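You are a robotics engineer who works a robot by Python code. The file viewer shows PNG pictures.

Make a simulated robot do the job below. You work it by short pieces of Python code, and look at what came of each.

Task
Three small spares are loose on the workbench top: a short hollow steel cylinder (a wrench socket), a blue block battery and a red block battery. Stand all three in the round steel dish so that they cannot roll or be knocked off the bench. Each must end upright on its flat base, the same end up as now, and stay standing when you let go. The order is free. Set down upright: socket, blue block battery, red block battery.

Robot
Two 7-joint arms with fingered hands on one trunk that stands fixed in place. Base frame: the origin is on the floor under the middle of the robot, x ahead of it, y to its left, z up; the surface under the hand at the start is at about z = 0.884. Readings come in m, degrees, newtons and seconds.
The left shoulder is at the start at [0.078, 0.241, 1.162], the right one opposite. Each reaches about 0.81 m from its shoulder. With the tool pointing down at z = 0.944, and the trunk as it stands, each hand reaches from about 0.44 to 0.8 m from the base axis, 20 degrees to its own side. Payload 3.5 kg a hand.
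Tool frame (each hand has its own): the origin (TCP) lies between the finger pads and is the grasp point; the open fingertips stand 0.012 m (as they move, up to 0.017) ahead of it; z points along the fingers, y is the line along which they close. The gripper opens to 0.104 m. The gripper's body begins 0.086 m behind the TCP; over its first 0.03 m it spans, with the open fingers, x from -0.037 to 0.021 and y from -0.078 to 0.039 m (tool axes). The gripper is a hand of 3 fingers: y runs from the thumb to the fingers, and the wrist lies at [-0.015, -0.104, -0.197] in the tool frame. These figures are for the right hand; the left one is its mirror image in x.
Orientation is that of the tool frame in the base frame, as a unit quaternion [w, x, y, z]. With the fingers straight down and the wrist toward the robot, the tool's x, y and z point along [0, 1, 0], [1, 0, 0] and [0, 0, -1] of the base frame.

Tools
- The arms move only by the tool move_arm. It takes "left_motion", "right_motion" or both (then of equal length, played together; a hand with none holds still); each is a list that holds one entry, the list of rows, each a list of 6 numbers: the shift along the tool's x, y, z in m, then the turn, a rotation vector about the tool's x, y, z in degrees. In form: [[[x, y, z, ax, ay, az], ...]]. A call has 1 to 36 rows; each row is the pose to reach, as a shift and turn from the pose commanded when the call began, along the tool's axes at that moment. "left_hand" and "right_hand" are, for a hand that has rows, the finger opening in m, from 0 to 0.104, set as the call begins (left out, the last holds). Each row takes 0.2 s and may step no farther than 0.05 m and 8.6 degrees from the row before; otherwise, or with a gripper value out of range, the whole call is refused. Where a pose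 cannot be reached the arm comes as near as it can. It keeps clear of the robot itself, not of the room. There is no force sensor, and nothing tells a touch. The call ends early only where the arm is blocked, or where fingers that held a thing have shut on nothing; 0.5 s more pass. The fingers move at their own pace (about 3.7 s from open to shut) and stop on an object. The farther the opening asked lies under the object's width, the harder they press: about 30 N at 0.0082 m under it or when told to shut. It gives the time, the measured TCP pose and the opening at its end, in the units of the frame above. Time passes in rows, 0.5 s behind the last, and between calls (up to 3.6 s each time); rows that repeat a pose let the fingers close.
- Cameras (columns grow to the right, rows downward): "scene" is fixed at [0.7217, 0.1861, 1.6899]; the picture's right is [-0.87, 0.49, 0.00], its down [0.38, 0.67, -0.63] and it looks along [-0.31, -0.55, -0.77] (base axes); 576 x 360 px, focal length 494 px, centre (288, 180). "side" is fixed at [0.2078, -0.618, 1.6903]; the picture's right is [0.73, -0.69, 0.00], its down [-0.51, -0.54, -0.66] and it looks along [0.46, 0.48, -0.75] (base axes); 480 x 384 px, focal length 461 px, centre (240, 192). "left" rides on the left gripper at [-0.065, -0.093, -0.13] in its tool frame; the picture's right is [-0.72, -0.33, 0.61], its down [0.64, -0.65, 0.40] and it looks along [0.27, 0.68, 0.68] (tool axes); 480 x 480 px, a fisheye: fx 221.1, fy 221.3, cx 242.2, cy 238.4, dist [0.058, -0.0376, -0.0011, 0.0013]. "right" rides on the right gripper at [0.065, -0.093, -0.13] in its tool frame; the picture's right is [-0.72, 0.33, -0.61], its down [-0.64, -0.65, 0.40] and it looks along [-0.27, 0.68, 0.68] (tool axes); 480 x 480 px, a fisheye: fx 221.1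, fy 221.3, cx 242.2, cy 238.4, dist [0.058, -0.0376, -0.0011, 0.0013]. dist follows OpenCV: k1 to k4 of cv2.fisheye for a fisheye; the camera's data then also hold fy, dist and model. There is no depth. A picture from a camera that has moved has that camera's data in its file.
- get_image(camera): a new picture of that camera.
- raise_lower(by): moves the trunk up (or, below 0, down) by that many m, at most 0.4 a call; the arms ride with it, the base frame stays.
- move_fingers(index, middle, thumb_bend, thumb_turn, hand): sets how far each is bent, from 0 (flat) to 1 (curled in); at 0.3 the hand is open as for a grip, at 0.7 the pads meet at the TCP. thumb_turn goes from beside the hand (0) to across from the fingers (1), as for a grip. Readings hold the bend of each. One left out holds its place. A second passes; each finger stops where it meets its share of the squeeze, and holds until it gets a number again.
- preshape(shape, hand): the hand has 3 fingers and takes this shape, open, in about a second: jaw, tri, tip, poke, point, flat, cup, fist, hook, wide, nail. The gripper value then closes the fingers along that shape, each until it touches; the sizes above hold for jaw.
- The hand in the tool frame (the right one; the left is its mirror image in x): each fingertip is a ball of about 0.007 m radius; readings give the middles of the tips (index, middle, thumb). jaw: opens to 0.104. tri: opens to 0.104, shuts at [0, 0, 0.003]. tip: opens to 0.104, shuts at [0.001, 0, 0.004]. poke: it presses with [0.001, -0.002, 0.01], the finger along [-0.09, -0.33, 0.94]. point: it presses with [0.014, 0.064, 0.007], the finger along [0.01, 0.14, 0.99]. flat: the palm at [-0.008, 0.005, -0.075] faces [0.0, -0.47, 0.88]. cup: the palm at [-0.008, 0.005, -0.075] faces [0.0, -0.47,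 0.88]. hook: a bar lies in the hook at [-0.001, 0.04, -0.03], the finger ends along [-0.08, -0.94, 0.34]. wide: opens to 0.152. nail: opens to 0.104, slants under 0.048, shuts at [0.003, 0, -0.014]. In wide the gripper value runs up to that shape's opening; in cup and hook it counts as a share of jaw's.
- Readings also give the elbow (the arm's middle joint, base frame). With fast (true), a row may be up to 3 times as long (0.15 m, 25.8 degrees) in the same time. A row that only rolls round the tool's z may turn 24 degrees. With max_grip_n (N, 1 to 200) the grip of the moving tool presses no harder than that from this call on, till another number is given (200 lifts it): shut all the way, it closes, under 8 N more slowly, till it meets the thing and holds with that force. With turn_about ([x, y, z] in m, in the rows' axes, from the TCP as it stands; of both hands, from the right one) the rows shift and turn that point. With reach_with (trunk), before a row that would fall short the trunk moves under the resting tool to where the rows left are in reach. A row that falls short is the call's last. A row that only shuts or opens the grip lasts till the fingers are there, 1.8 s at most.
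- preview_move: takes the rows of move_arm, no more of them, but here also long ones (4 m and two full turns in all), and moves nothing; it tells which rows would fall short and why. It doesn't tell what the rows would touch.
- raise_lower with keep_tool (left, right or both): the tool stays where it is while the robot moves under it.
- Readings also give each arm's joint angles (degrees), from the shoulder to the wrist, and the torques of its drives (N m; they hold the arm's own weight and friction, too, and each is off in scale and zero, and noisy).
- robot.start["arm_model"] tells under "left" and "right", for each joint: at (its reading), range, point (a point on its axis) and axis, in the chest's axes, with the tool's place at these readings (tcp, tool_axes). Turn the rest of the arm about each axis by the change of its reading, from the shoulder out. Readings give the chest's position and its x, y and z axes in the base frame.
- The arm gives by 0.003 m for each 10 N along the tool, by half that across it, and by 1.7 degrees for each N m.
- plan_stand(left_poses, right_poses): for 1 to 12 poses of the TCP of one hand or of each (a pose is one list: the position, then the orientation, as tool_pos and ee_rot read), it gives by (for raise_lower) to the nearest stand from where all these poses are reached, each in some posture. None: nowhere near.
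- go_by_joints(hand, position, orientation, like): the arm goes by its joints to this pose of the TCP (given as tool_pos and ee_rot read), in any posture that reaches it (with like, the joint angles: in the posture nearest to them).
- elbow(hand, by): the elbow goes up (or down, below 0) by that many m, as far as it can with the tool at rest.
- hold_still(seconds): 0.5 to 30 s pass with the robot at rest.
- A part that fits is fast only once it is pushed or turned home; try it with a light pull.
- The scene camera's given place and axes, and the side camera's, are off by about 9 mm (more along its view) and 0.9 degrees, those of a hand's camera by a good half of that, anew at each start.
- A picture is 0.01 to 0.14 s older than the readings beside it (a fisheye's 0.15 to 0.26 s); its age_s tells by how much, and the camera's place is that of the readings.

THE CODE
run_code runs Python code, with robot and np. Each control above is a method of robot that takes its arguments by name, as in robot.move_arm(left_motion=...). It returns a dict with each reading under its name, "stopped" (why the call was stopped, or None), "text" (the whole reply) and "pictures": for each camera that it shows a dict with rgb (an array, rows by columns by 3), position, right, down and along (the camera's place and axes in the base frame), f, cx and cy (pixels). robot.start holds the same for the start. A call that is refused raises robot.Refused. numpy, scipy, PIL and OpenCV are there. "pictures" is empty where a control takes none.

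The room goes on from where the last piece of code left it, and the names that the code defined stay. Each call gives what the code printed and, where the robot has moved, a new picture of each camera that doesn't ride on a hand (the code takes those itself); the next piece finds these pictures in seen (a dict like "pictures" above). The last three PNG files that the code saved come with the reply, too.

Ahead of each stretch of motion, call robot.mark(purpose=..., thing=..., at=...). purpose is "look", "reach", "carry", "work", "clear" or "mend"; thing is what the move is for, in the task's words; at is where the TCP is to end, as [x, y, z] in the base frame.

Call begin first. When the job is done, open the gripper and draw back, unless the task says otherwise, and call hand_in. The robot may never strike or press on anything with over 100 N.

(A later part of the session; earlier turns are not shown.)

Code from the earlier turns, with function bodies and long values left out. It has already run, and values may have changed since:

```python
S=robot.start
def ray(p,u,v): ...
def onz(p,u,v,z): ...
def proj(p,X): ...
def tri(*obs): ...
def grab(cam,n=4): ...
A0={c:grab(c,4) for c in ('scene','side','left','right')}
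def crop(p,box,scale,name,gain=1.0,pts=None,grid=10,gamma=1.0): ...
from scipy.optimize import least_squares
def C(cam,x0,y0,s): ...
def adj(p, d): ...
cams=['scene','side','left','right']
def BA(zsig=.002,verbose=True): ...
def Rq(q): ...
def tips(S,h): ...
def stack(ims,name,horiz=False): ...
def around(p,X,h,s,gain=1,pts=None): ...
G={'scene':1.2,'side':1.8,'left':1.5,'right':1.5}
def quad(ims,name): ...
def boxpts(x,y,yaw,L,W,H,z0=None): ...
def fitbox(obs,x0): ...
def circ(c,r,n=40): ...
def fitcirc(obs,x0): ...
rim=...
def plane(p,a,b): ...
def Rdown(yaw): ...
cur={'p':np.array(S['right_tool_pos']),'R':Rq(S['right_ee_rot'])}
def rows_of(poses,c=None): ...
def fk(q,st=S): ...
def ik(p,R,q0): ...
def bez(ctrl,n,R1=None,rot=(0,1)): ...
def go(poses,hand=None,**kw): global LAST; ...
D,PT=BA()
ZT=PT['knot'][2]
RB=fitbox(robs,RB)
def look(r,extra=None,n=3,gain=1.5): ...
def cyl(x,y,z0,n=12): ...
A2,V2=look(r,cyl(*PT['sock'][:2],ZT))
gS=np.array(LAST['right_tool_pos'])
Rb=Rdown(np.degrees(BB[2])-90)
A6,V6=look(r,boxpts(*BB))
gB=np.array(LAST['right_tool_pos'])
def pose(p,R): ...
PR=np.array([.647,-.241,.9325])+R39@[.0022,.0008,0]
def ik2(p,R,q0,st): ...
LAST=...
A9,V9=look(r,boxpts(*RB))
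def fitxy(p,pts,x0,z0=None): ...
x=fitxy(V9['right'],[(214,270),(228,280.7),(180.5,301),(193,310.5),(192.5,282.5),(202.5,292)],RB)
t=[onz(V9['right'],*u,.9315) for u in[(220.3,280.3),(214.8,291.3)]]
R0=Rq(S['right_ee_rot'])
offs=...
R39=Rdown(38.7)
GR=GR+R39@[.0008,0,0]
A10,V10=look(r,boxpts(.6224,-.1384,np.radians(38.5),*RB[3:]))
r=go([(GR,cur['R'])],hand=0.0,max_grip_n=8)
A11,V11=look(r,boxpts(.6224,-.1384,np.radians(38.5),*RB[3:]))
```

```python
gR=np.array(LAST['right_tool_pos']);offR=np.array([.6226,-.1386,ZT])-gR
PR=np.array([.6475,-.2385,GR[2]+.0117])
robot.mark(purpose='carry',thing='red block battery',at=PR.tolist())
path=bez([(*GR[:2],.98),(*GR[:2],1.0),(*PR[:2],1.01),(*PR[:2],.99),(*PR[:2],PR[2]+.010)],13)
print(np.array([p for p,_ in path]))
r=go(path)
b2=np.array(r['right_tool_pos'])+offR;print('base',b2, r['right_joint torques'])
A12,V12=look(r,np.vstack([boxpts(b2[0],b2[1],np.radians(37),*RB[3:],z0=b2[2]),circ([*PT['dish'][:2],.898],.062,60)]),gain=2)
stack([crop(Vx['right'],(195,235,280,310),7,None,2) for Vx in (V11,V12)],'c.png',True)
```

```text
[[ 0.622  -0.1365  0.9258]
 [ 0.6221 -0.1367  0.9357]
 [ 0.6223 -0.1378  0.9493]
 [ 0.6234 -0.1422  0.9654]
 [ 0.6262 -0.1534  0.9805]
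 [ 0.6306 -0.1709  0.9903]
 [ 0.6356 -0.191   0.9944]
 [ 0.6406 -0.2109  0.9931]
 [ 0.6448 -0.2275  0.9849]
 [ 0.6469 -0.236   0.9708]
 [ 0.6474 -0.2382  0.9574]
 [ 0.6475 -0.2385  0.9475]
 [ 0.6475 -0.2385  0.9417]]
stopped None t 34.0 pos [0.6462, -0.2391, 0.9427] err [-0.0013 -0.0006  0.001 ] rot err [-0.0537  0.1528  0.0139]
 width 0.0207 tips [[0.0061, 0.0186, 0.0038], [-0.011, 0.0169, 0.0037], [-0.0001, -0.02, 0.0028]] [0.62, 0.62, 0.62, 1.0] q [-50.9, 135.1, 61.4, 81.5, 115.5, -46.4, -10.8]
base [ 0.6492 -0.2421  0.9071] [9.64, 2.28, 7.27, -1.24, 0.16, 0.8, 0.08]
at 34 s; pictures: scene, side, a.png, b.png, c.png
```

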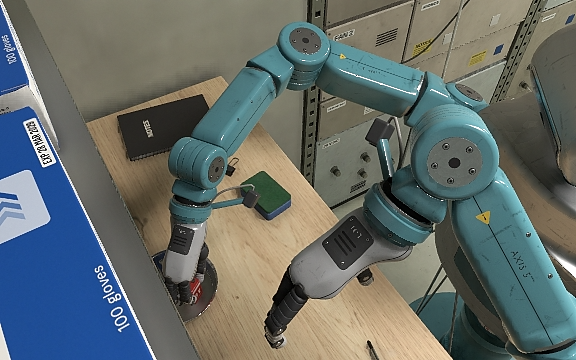

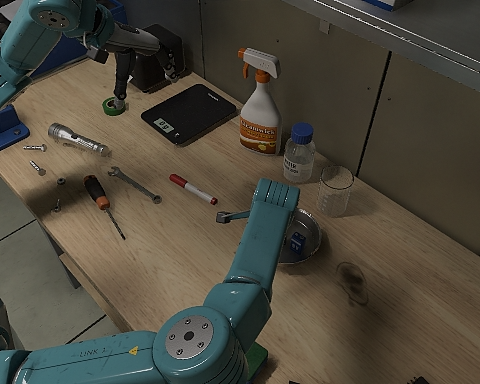

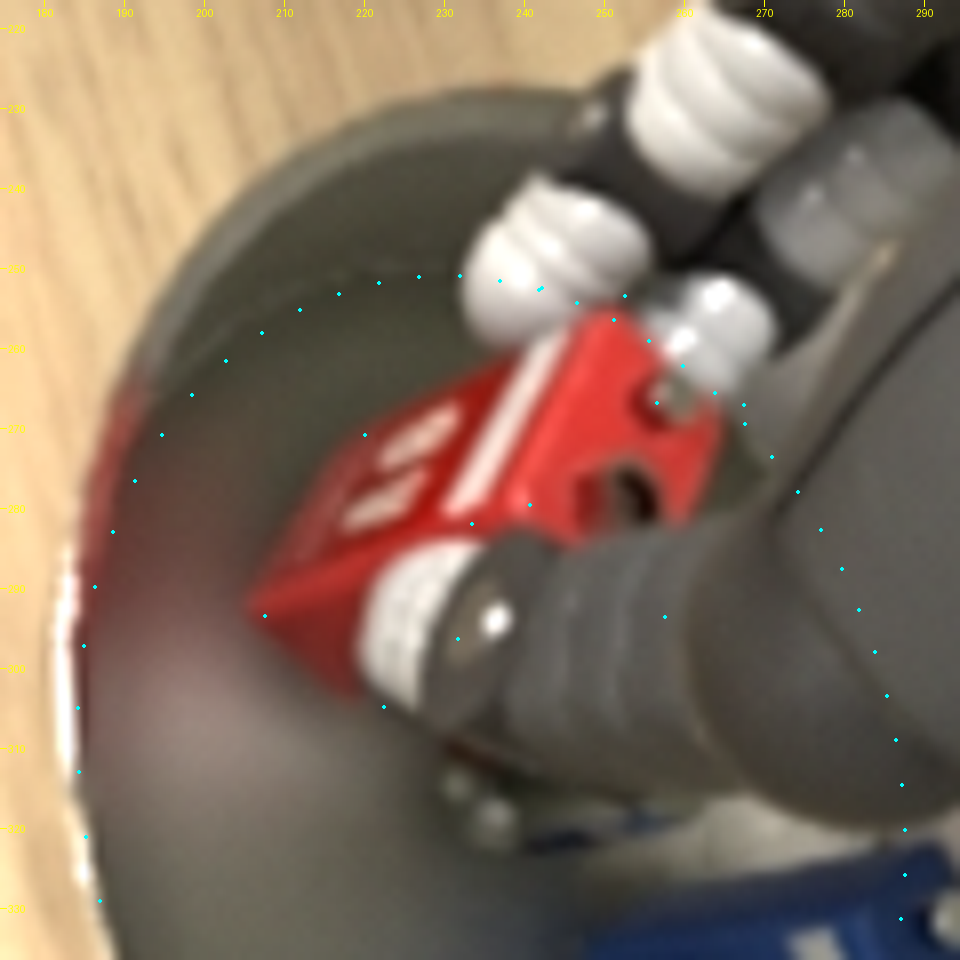

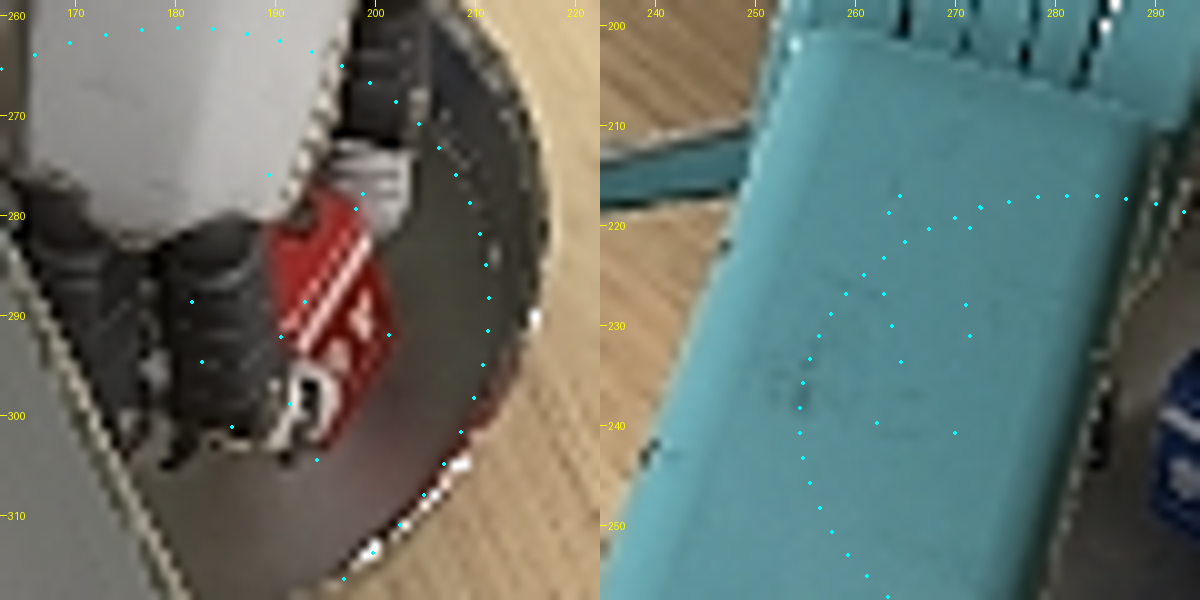

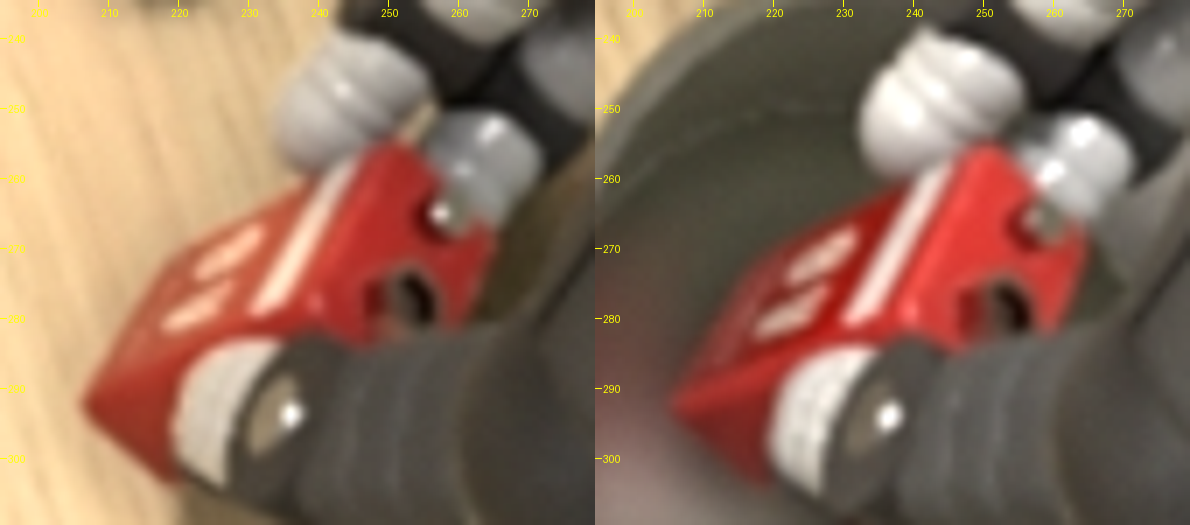

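```python
robot.mark(purpose='carry',thing='red block battery',at=PR.tolist())
r=go(bez([PR],3))
b2=np.array(r['right_tool_pos'])+offR;print('base',b2, r['right_joint torques'])
A13,V13=look(r,boxpts(b2[0],b2[1],np.radians(37),*RB[3:],z0=b2[2]),gain=2)
stack([crop(Vx['right'],(195,235,280,310),7,None,2) for Vx in (V12,V13)],'c.png',True)
END=np.array([.53,-.33,1.07])
back=bez([(*PR[:2],1.0),(*PR[:2],1.05),END],9)
print(np.array([p for p,_ in back]))
print(robot.preview_move(right_motion=[rows_of(back)])['text'])
```

```text
stopped None t 35.1 pos [0.6453, -0.2388, 0.9346] err [-0.0022 -0.0003  0.0029] rot err [ 0.0496  0.1033 -0.0358]
 width 0.0218 tips [[0.0052, 0.0172, 0.0033], [-0.011, 0.0169, 0.0037], [-0.0001, -0.02, 0.0028]] [0.62, 0.63, 0.61, 1.0] q [-51.5, 134.9, 61.0, 82.1, 114.9, -45.2, -10.4]
base [ 0.6483 -0.2418  0.899 ] [8.29, 3.1, 5.94, -1.23, 0.07, 0.38, 0.04]
[[ 0.6475 -0.2385  0.9435]
 [ 0.6469 -0.239   0.9652]
 [ 0.6429 -0.2421  0.9946]
 [ 0.6289 -0.253   1.0246]
 [ 0.605  -0.2716  1.0456]
 [ 0.579  -0.2918  1.0577]
 [ 0.5561 -0.3097  1.0646]
 [ 0.5392 -0.3228  1.0683]
 [ 0.53   -0.33    1.07  ]]
every row is in reach
right fingertips at the last pose, as now bent (base frame): [[0.538, -0.315, 1.066], [0.549, -0.328, 1.066], [0.513, -0.343, 1.067]]
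at 35 s; pictures: scene, side, a.png, b.png, c.png
```

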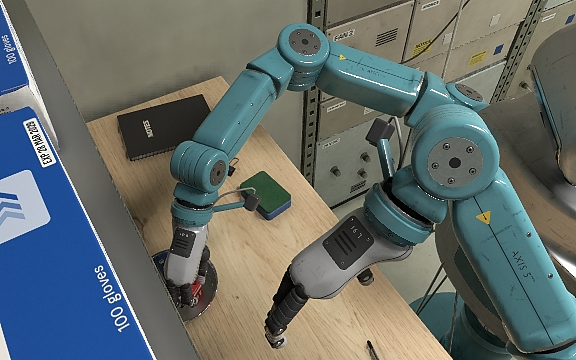

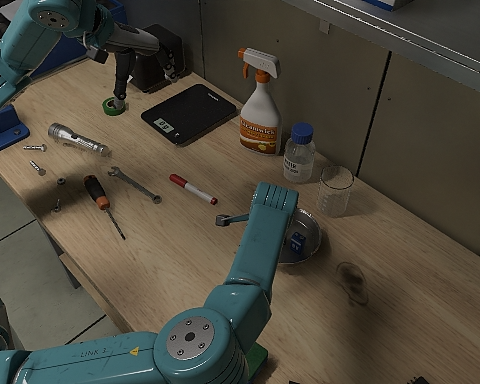

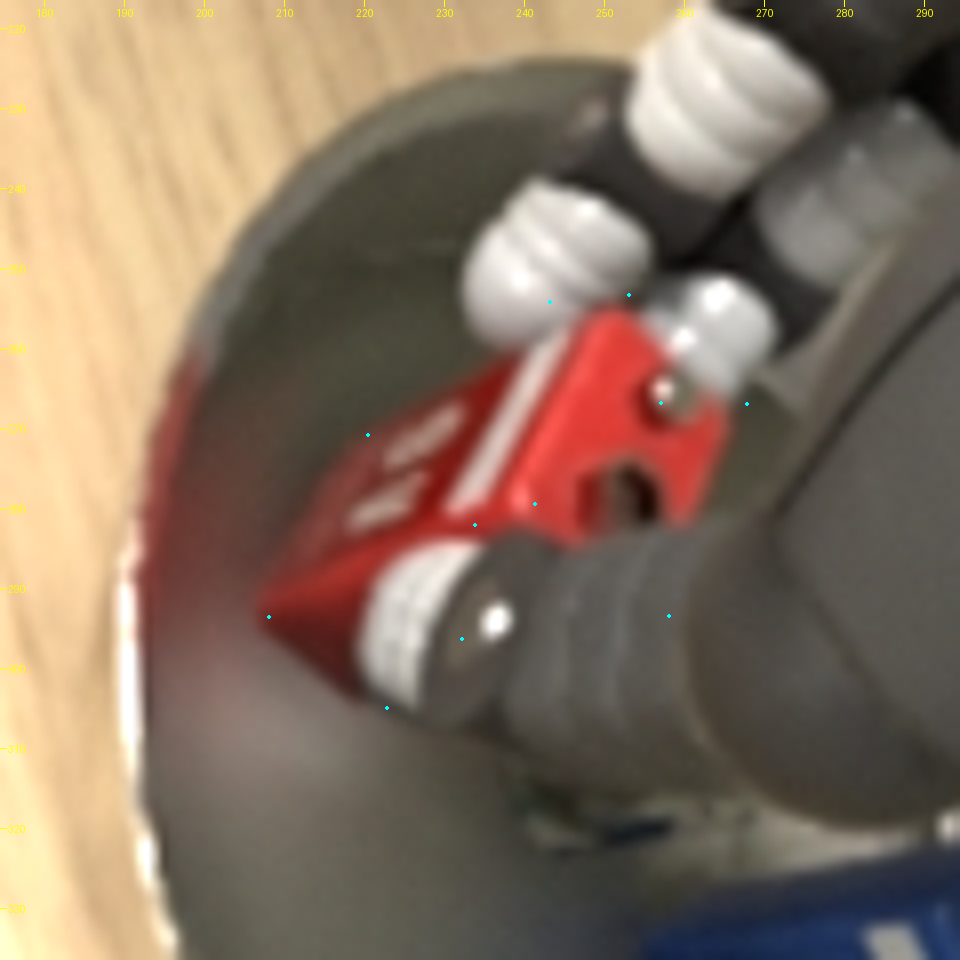

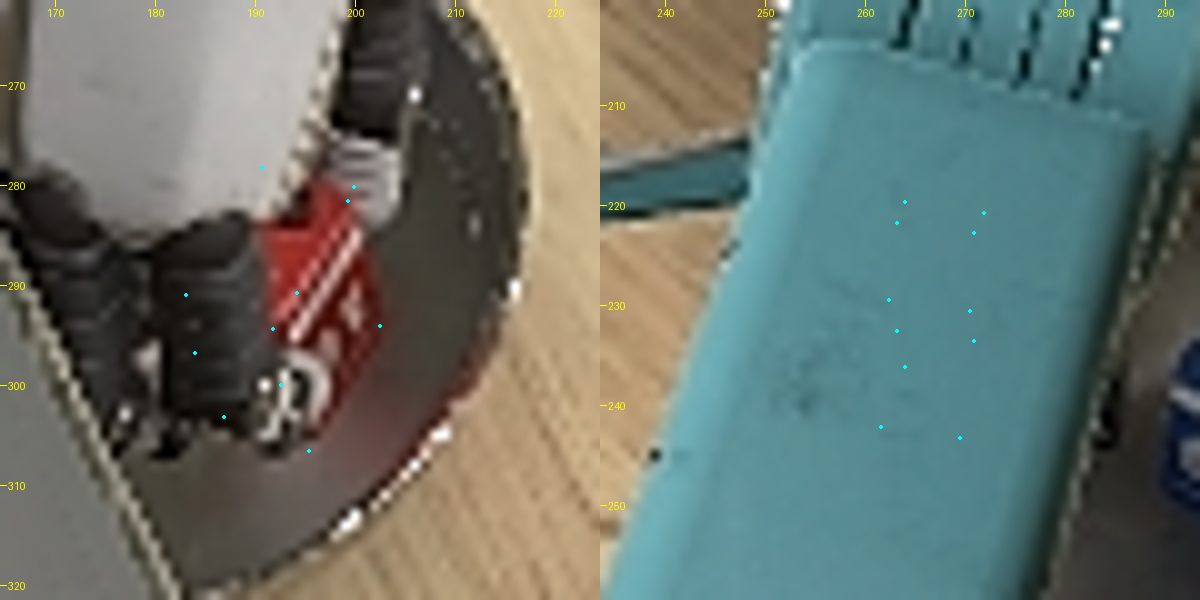

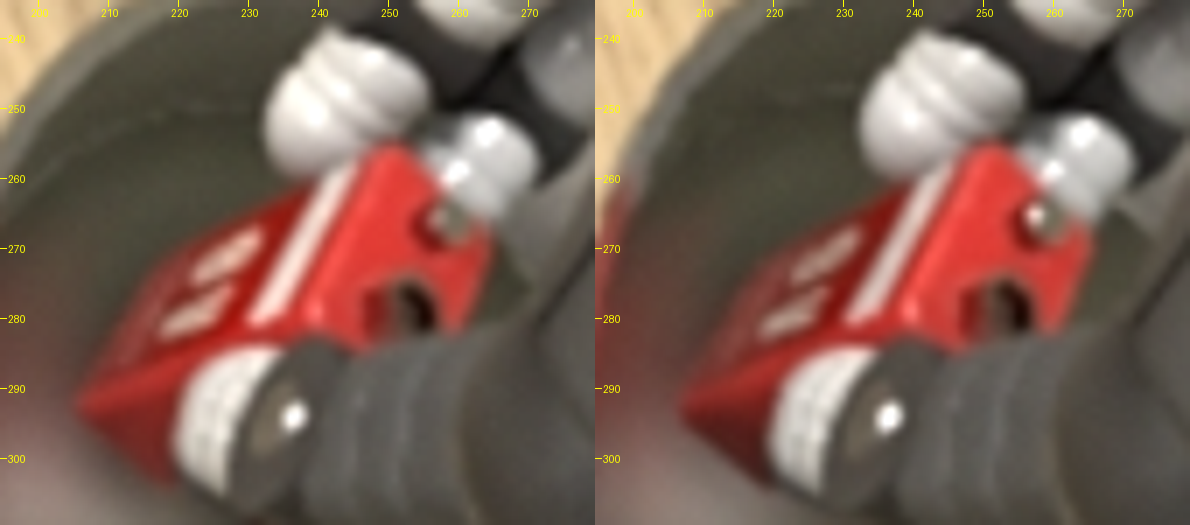

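```python
END=np.array([.52,-.255,1.05])
back=bez([(*PR[:2],1.0),(*PR[:2],1.04),END],9)
pv=robot.preview_move(right_motion=[rows_of(back)])['text'];print(pv)
assert pv.startswith('every row')
robot.mark(purpose='clear',thing='red block battery',at=END.tolist())
r=go([(PR,cur['R'])],hand=.048)
r=go(back)
AF={c:grab(c,4) for c in cams};VF={c:adj(AF[c],D[c]) for c in cams}
quad([around(VF[c],PT['dish']+[0,0,.015],h,s,G[c]*1.2,circ([.6713,-.2704,.9252],rim[3])) for c,h,s in (('scene',50,6),('side',50,6),('left',50,6),('right',60,5))],'a.png')
crop(VF['right'],(0,0,480,480),2,'b.png',1.3,grid=0)
```

```text
every row is in reach
right fingertips at the last pose, as now bent (base frame): [[0.528, -0.24, 1.046], [0.539, -0.253, 1.046], [0.503, -0.268, 1.047]]
stopped None t 36.4 pos [0.6441, -0.2378, 0.9321] err [-0.0034  0.0007  0.0004] rot err [-0.0041  0.2563 -0.0358]
 width 0.0458 tips [[0.0058, 0.0308, 0.0041], [-0.0102, 0.0311, 0.0049], [0.0007, -0.0323, 0.0032]] [0.52, 0.52, 0.53, 1.0] q [-51.6, 134.9, 60.9, 82.1, 114.9, -45.1, -10.4]
stopped None t 38.7 pos [0.5186, -0.2537, 1.0487] err [-0.0014  0.0013 -0.0013] rot err [ 0.      0.     -0.0358]
 width 0.0459 tips [[0.0058, 0.0308, 0.0041], [-0.0102, 0.0311, 0.0049], [0.0007, -0.0323, 0.0032]] [0.52, 0.52, 0.52, 1.0] q [-28.2, 117.8, 62.5, 107.7, 112.2, -61.8, 3.9]
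at 39 s; pictures: scene, side, a.png, b.png
```

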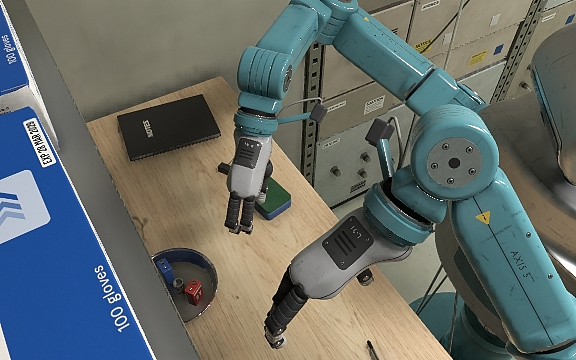

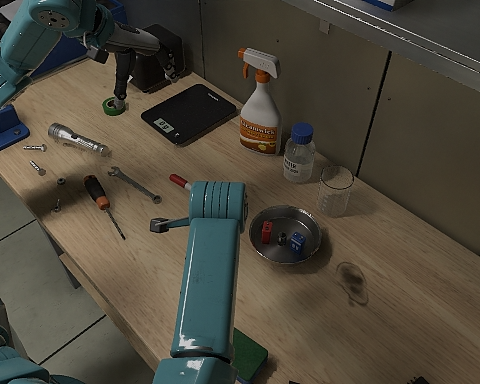

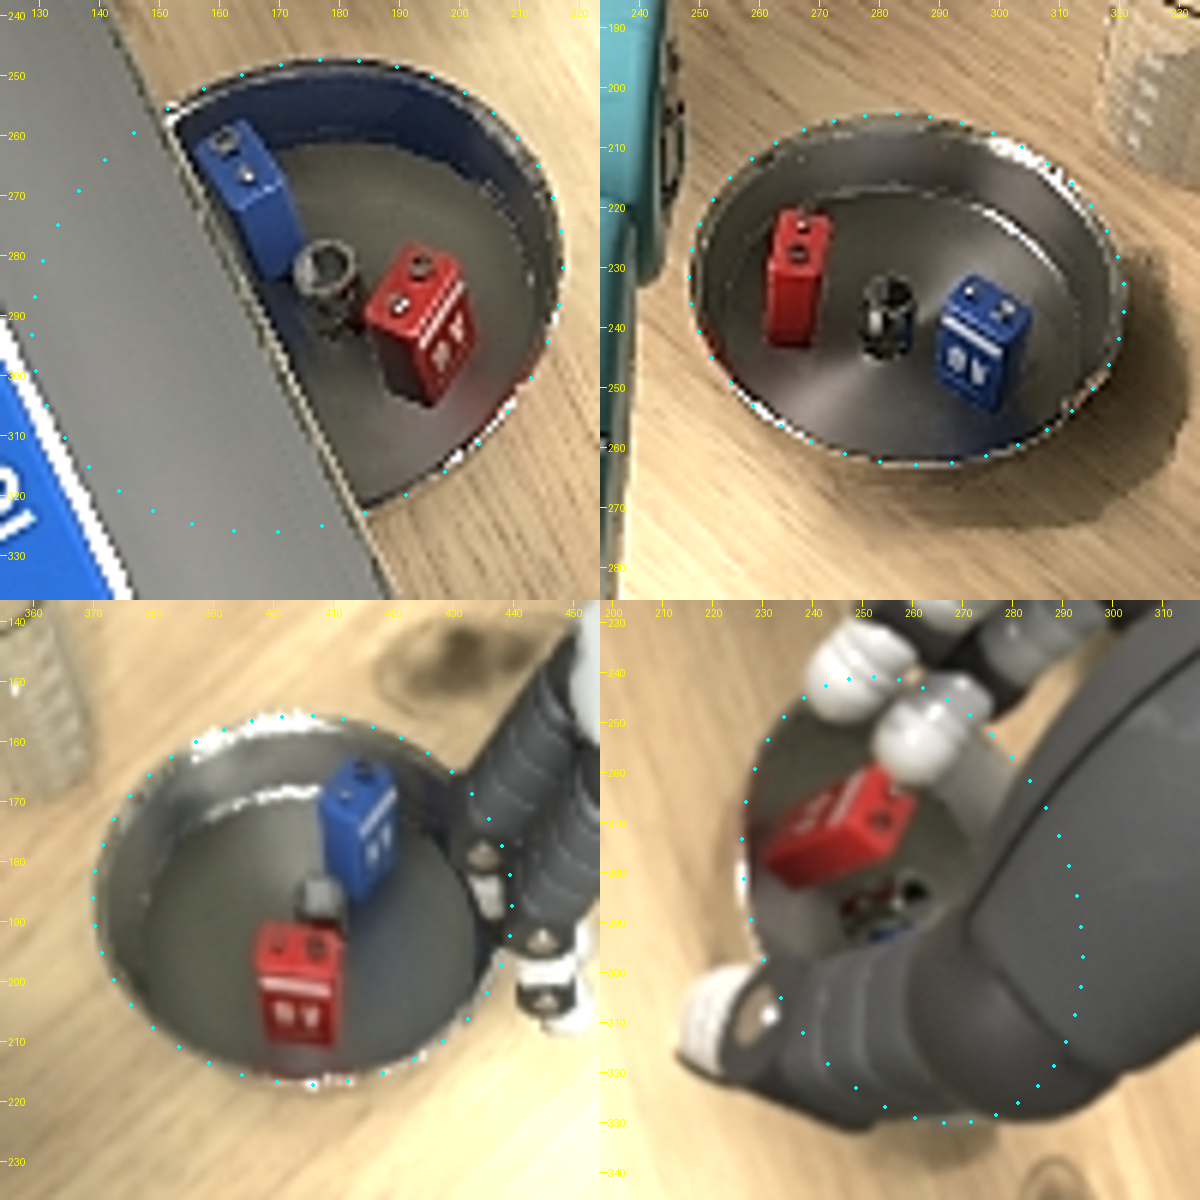

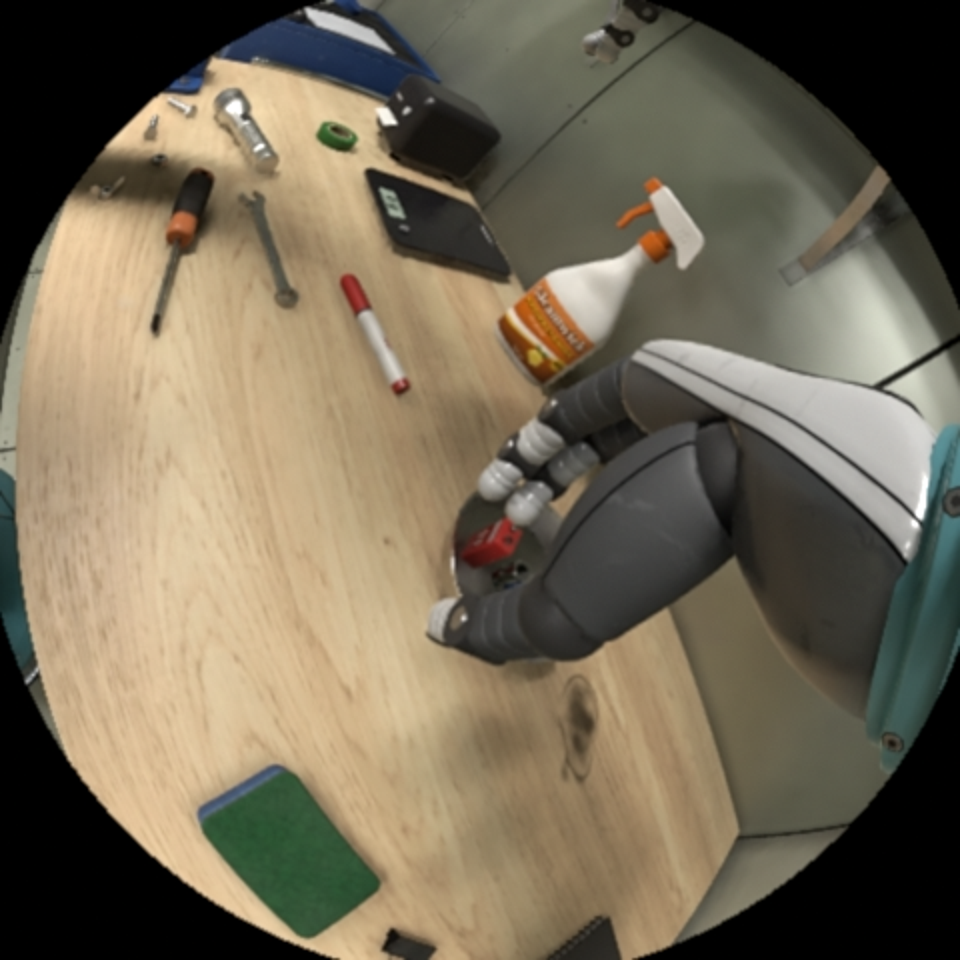

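Request:
hand_in()

```text
Handed in.
```

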